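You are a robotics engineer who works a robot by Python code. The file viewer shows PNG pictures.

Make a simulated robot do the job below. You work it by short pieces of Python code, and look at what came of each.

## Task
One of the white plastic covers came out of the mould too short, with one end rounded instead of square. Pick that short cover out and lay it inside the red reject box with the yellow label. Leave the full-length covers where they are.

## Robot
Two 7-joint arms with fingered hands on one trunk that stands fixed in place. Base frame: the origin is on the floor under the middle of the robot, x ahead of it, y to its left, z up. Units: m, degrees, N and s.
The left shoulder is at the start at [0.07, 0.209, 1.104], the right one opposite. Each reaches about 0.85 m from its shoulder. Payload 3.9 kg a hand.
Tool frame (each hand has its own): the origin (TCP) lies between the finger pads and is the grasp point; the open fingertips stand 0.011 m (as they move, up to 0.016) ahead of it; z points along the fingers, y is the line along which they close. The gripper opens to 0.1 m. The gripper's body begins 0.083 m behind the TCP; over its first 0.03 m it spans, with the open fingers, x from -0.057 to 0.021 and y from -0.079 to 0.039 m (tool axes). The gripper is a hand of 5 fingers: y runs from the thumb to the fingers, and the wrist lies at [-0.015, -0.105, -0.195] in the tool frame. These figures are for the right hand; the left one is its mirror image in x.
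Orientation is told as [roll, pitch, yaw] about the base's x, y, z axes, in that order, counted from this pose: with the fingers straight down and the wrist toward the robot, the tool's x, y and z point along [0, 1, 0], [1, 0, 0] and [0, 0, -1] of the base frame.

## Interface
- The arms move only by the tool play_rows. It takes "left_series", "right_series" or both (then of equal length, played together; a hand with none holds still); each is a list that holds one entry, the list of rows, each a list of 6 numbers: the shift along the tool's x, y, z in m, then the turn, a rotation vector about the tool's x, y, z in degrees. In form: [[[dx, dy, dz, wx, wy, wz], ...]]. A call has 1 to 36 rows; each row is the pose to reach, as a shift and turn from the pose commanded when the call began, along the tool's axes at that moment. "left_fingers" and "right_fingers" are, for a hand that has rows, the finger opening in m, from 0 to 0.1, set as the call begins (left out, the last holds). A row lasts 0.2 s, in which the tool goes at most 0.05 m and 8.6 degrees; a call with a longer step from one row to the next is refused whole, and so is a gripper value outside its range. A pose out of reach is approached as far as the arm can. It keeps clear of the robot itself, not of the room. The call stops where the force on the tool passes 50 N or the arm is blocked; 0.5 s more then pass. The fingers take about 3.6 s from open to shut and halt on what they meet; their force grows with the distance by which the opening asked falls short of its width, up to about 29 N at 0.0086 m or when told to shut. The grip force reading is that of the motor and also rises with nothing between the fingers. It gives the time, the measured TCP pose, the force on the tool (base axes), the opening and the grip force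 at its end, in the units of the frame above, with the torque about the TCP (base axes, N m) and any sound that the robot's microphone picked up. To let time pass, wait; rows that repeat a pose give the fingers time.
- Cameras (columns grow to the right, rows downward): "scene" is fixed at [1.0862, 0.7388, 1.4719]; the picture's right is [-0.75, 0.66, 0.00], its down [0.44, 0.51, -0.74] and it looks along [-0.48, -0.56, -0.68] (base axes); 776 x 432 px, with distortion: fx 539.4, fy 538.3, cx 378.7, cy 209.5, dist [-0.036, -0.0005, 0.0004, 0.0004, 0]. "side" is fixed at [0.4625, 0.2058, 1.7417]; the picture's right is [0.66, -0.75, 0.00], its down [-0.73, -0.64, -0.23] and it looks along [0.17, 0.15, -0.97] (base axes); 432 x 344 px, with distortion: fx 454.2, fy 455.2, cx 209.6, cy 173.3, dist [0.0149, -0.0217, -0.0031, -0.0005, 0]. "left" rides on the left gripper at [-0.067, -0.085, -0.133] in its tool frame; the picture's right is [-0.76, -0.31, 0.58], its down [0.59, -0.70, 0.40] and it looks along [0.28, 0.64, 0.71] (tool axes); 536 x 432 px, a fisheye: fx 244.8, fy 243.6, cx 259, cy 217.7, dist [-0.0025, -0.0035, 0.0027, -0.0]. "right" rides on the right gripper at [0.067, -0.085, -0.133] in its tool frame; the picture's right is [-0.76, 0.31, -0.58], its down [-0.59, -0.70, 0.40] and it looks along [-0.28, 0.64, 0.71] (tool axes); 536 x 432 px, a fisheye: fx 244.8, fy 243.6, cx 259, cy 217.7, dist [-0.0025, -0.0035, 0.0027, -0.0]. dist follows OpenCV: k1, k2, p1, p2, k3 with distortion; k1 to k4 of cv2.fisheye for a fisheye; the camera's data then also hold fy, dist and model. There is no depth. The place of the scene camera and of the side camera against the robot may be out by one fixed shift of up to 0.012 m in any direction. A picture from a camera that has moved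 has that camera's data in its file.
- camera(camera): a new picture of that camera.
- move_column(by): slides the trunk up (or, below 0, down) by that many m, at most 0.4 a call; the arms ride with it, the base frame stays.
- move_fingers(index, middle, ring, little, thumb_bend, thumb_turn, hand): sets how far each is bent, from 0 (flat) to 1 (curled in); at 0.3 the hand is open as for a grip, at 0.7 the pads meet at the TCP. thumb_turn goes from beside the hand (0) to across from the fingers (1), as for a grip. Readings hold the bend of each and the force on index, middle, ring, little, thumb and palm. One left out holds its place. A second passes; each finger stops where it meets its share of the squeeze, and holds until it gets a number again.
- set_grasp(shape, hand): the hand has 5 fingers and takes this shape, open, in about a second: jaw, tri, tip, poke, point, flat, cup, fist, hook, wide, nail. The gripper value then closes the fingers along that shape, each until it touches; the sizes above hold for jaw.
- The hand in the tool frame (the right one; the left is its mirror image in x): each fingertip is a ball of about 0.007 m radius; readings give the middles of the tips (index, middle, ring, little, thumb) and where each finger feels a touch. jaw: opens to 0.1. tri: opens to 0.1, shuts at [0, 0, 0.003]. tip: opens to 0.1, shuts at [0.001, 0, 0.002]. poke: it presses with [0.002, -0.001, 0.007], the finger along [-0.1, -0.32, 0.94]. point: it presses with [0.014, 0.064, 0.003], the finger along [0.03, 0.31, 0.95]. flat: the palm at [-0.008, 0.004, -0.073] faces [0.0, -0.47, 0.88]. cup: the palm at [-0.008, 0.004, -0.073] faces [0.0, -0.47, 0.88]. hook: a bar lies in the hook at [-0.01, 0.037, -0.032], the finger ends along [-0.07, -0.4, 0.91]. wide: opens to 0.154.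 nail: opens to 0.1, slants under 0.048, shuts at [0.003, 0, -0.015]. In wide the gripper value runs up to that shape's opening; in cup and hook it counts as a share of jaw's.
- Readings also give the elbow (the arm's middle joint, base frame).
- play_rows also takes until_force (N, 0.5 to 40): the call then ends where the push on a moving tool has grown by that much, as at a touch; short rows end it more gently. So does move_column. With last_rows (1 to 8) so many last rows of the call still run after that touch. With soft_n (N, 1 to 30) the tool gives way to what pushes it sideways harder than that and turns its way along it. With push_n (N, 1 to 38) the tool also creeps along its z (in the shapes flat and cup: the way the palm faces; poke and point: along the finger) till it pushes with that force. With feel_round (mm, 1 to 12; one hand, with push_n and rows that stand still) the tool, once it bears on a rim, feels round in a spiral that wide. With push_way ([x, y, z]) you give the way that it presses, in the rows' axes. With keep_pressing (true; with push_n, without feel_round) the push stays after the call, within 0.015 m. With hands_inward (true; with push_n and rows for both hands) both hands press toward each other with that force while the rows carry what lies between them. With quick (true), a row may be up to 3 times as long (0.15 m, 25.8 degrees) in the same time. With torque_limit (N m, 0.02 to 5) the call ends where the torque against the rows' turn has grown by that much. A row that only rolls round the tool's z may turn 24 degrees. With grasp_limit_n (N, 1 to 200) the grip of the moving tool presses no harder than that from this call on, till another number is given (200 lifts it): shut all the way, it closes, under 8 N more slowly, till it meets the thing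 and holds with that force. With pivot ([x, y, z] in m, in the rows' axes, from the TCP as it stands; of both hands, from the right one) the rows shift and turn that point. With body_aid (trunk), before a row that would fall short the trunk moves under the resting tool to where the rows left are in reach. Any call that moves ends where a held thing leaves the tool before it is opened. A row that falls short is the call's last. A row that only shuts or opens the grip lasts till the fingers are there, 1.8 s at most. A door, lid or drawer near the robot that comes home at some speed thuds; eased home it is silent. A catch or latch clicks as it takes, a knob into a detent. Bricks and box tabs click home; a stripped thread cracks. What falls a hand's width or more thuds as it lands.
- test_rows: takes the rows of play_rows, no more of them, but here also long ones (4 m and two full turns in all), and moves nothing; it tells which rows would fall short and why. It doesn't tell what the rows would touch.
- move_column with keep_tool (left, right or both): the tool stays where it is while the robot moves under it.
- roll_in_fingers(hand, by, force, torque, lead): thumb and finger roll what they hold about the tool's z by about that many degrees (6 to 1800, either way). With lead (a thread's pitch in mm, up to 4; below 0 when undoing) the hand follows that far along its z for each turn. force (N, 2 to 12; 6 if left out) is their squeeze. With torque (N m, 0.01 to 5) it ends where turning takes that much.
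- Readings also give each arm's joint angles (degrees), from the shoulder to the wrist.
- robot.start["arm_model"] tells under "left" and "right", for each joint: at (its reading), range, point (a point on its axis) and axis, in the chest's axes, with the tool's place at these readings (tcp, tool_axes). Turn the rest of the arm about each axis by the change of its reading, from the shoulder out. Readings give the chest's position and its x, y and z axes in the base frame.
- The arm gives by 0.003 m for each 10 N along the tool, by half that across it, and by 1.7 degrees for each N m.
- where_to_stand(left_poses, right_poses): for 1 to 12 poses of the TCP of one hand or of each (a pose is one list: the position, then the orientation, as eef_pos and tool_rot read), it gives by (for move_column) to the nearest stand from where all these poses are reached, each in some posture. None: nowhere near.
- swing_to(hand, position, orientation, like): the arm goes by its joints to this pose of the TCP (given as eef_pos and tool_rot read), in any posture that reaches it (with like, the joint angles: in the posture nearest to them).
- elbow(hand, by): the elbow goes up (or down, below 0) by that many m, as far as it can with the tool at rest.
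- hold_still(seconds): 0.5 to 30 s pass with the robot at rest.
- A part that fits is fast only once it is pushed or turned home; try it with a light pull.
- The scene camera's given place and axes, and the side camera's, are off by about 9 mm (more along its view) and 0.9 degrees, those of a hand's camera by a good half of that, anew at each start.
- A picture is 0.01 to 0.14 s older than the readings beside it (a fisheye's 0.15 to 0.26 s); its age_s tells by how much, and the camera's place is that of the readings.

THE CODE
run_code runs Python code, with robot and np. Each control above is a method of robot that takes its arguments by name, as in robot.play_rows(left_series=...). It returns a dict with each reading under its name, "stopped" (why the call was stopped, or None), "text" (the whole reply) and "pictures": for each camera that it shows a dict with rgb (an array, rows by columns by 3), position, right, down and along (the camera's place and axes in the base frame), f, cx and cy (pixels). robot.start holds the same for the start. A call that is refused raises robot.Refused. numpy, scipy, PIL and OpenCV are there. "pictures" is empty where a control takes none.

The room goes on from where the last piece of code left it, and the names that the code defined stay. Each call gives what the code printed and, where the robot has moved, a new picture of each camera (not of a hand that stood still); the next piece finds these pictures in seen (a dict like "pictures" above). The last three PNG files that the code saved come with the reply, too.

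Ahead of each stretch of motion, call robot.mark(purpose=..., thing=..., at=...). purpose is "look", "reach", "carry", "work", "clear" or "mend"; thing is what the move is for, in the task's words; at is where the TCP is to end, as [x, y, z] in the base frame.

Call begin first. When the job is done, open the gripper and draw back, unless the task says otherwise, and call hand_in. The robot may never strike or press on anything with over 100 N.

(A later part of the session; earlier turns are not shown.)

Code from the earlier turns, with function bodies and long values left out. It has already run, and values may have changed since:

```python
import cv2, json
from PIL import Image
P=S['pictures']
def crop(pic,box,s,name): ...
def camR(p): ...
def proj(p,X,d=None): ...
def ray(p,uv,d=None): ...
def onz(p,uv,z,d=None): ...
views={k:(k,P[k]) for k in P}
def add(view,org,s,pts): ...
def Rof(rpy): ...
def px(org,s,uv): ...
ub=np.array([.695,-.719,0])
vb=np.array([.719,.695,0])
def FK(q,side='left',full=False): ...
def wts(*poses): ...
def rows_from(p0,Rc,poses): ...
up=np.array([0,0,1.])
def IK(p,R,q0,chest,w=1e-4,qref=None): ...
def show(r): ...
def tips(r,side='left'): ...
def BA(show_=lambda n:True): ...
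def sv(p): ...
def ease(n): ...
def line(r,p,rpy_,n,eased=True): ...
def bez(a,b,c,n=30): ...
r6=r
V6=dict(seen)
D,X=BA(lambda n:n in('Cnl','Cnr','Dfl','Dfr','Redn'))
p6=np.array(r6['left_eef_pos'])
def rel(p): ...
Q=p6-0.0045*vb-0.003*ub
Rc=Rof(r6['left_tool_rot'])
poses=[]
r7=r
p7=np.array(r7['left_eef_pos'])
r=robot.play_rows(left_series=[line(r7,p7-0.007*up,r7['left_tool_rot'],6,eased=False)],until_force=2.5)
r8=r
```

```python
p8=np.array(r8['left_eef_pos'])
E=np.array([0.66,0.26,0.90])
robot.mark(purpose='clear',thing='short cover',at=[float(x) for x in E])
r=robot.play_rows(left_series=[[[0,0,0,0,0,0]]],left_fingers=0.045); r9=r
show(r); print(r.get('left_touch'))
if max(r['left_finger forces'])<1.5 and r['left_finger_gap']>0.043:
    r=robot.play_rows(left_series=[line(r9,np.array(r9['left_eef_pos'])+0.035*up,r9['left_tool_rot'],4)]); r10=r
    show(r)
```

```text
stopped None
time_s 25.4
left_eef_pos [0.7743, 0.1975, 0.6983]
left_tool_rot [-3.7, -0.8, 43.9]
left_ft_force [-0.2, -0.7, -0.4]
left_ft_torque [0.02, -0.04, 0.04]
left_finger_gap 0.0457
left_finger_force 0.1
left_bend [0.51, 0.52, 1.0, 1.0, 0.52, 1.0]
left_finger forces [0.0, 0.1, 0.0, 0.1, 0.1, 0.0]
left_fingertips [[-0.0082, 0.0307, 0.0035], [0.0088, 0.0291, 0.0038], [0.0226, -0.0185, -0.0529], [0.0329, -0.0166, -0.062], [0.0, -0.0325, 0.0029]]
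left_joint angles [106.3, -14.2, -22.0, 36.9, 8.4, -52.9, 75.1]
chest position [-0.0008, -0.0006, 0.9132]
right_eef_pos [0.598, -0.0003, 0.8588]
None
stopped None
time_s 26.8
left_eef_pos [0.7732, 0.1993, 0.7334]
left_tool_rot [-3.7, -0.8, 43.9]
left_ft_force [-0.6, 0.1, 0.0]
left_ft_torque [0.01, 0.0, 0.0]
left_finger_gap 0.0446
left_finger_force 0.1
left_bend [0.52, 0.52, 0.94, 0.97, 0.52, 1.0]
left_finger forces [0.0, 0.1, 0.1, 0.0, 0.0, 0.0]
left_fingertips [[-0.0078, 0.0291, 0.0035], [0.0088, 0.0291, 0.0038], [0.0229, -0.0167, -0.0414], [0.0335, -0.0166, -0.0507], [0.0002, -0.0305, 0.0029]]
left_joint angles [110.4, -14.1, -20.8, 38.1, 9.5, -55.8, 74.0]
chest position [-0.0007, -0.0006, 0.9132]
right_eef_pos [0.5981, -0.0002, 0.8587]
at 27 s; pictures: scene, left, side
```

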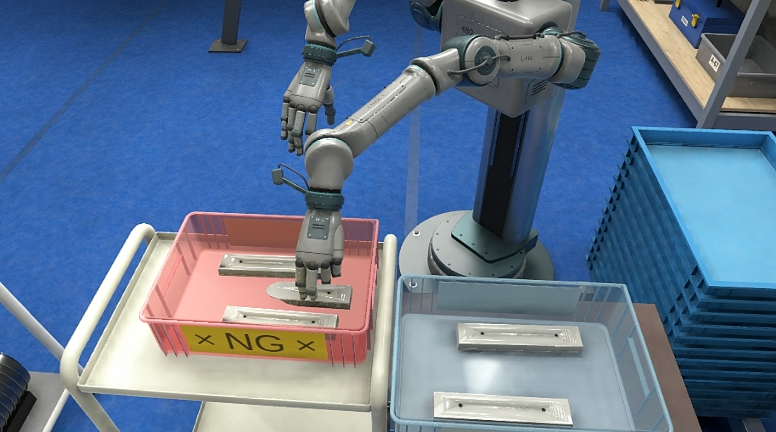

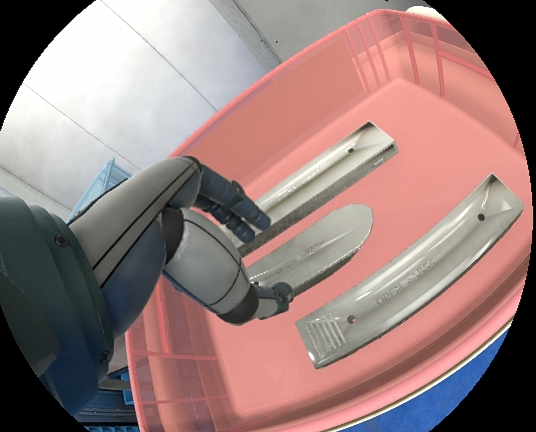

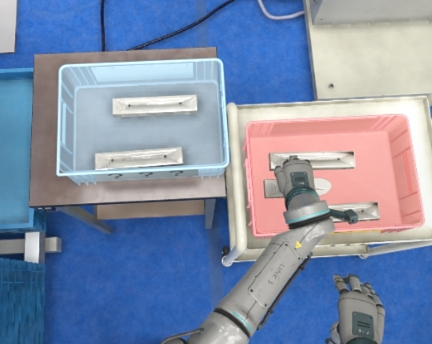

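```python
p0=np.array(r10['left_eef_pos']);Rc=Rof(r10['left_tool_rot'])
E=np.array([0.67,0.28,0.90])
c1=p0+[-.003,0,.11]; c2=np.array([0.75,0.215,0.875])
poses=[((1-t)**3*p0+3*t*(1-t)**2*c1+3*t*t*(1-t)*c2+t**3*E,Rc) for t in ease(13)]
rows=rows_from(p0,Rc,poses)
t=robot.test_rows(left_series=[rows])['text']; print(t)
if t.startswith('every'):
    robot.mark(purpose='clear',thing='short cover',at=[float(x) for x in E])
    r=robot.play_rows(left_series=[rows],left_fingers=0.1); show(r)
    F=robot.camera(camera='scene')['pictures']['scene']
    a=np.vstack([P['scene']['rgb'][195:432,120:690],F['rgb'][195:432,120:690]])
    Image.fromarray(a).resize((a.shape[1]*2,a.shape[0]*2),Image.BICUBIC).save('a.png')
    def hole(pic,uv):
        g=cv2.GaussianBlur(cv2.cvtColor(pic['rgb'],cv2.COLOR_RGB2GRAY).astype(np.float32),(0,0),0.8)
        x,y=np.round(uv).astype(int); w=cv2.resize(g[y-5:y+6,x-5:x+6],None,fx=8,fy=8,interpolation=cv2.INTER_CUBIC)
        j,i=np.unravel_index(np.argmin(w),w.shape); return np.array([x-5+(i+.5)/8-.5,y-5+(j+.5)/8-.5])
    for n in ['Ahl','Ahr','Bhl','Bhr','Chl','Chr','Dhl','Dhr']:
        uv=proj(P['scene'],X[n],D['scene'])[0]
        print(n,(1000*(onz(F,hole(F,uv),X[n][2],D['scene'])-onz(F,hole(P['scene'],uv),X[n][2],D['scene']))).round(1))
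```

```text
every row is in reach
left fingertips at the last pose, as now bent (base frame): [[0.698, 0.293, 0.896], [0.686, 0.305, 0.895], [0.641, 0.285, 0.939], [0.634, 0.294, 0.948], [0.649, 0.257, 0.896]]
stopped None
time_s 29.7
left_eef_pos [0.6703, 0.2767, 0.8992]
left_tool_rot [-3.8, -0.9, 43.8]
left_ft_force [0.0, -1.0, 0.0]
left_ft_torque [-0.01, 0.01, -0.04]
left_finger_gap 0.0996
left_finger_force 0.1
left_bend [0.3, 0.3, 0.94, 0.96, 0.28, 0.98]
left_finger forces [0.0, 0.0, 0.0, 0.0, 0.0, 0.0]
left_fingertips [[-0.0082, 0.0551, 0.0005], [0.0095, 0.0575, 0.0036], [0.0231, -0.0164, -0.0409], [0.0327, -0.0162, -0.0485], [-0.0001, -0.0574, 0.0033]]
left_joint angles [147.8, -11.9, -16.9, 74.7, 10.2, -51.5, 57.3]
chest position [-0.0009, -0.0006, 0.9132]
right_eef_pos [0.598, -0.0003, 0.8588]
Ahl [4.  3.7 0. ]
Ahr [2.7 1.8 0. ]
Bhl [-3.1 -3.7  0. ]
Bhr [-3.9 -3.6  0. ]
Chl [2.2 1.2 0. ]
Chr [0.6 0.5 0. ]
Dhl [-5.4 -5.6  0. ]
Dhr [-2.  -2.5  0. ]
at 30 s; pictures: scene, left, side, a.png
```

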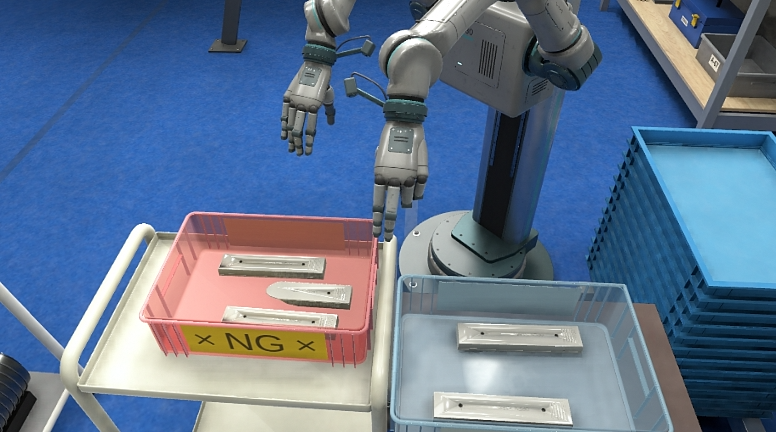

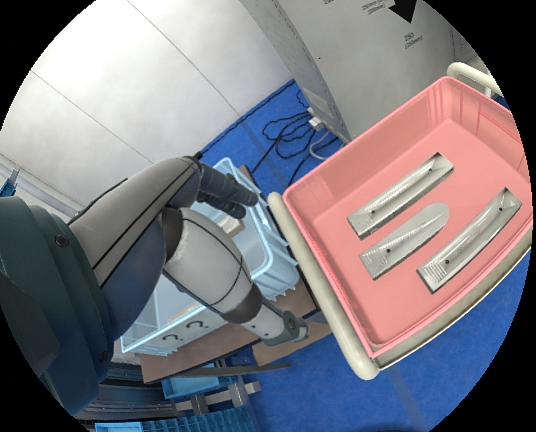

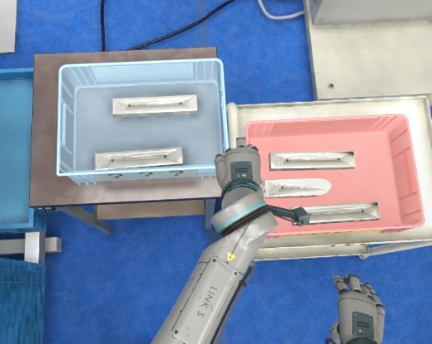

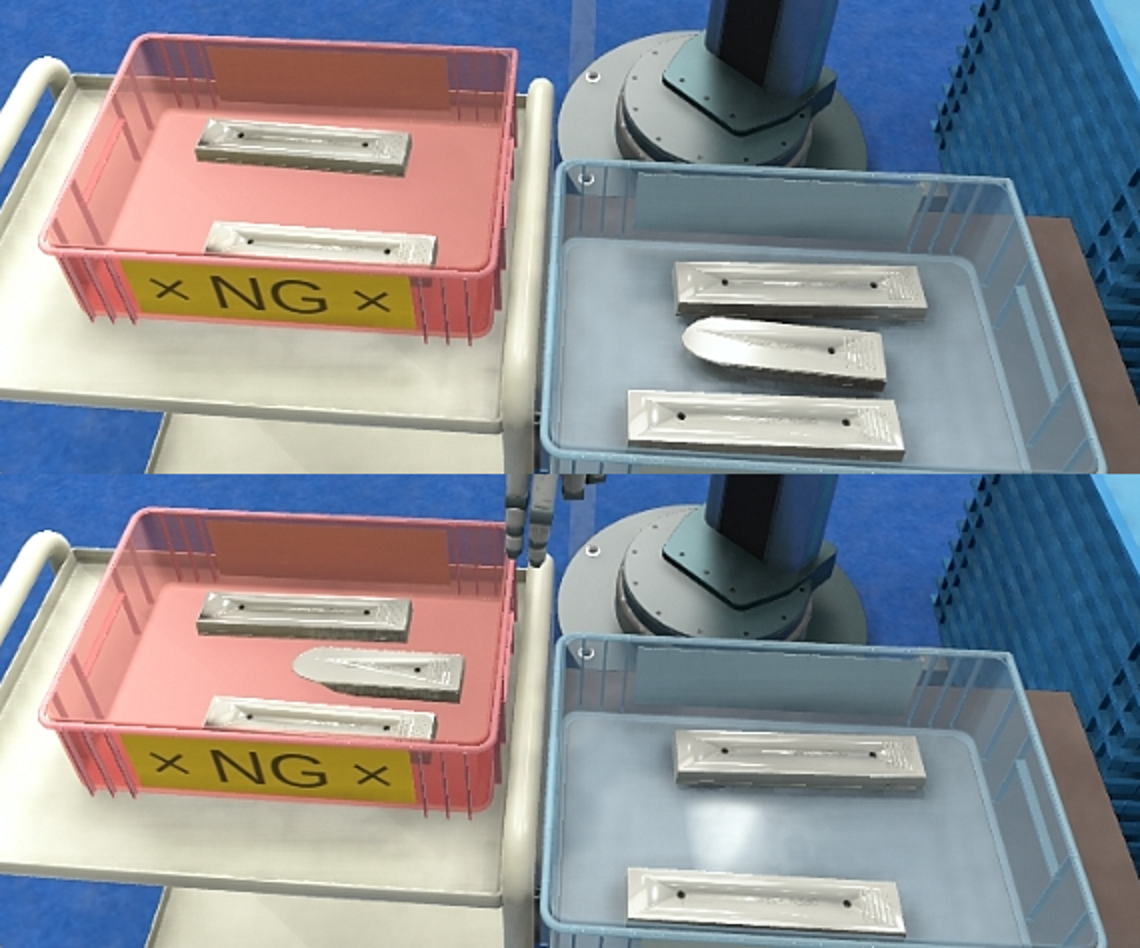

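Request:
hand_in()

```text
Handed in.
```

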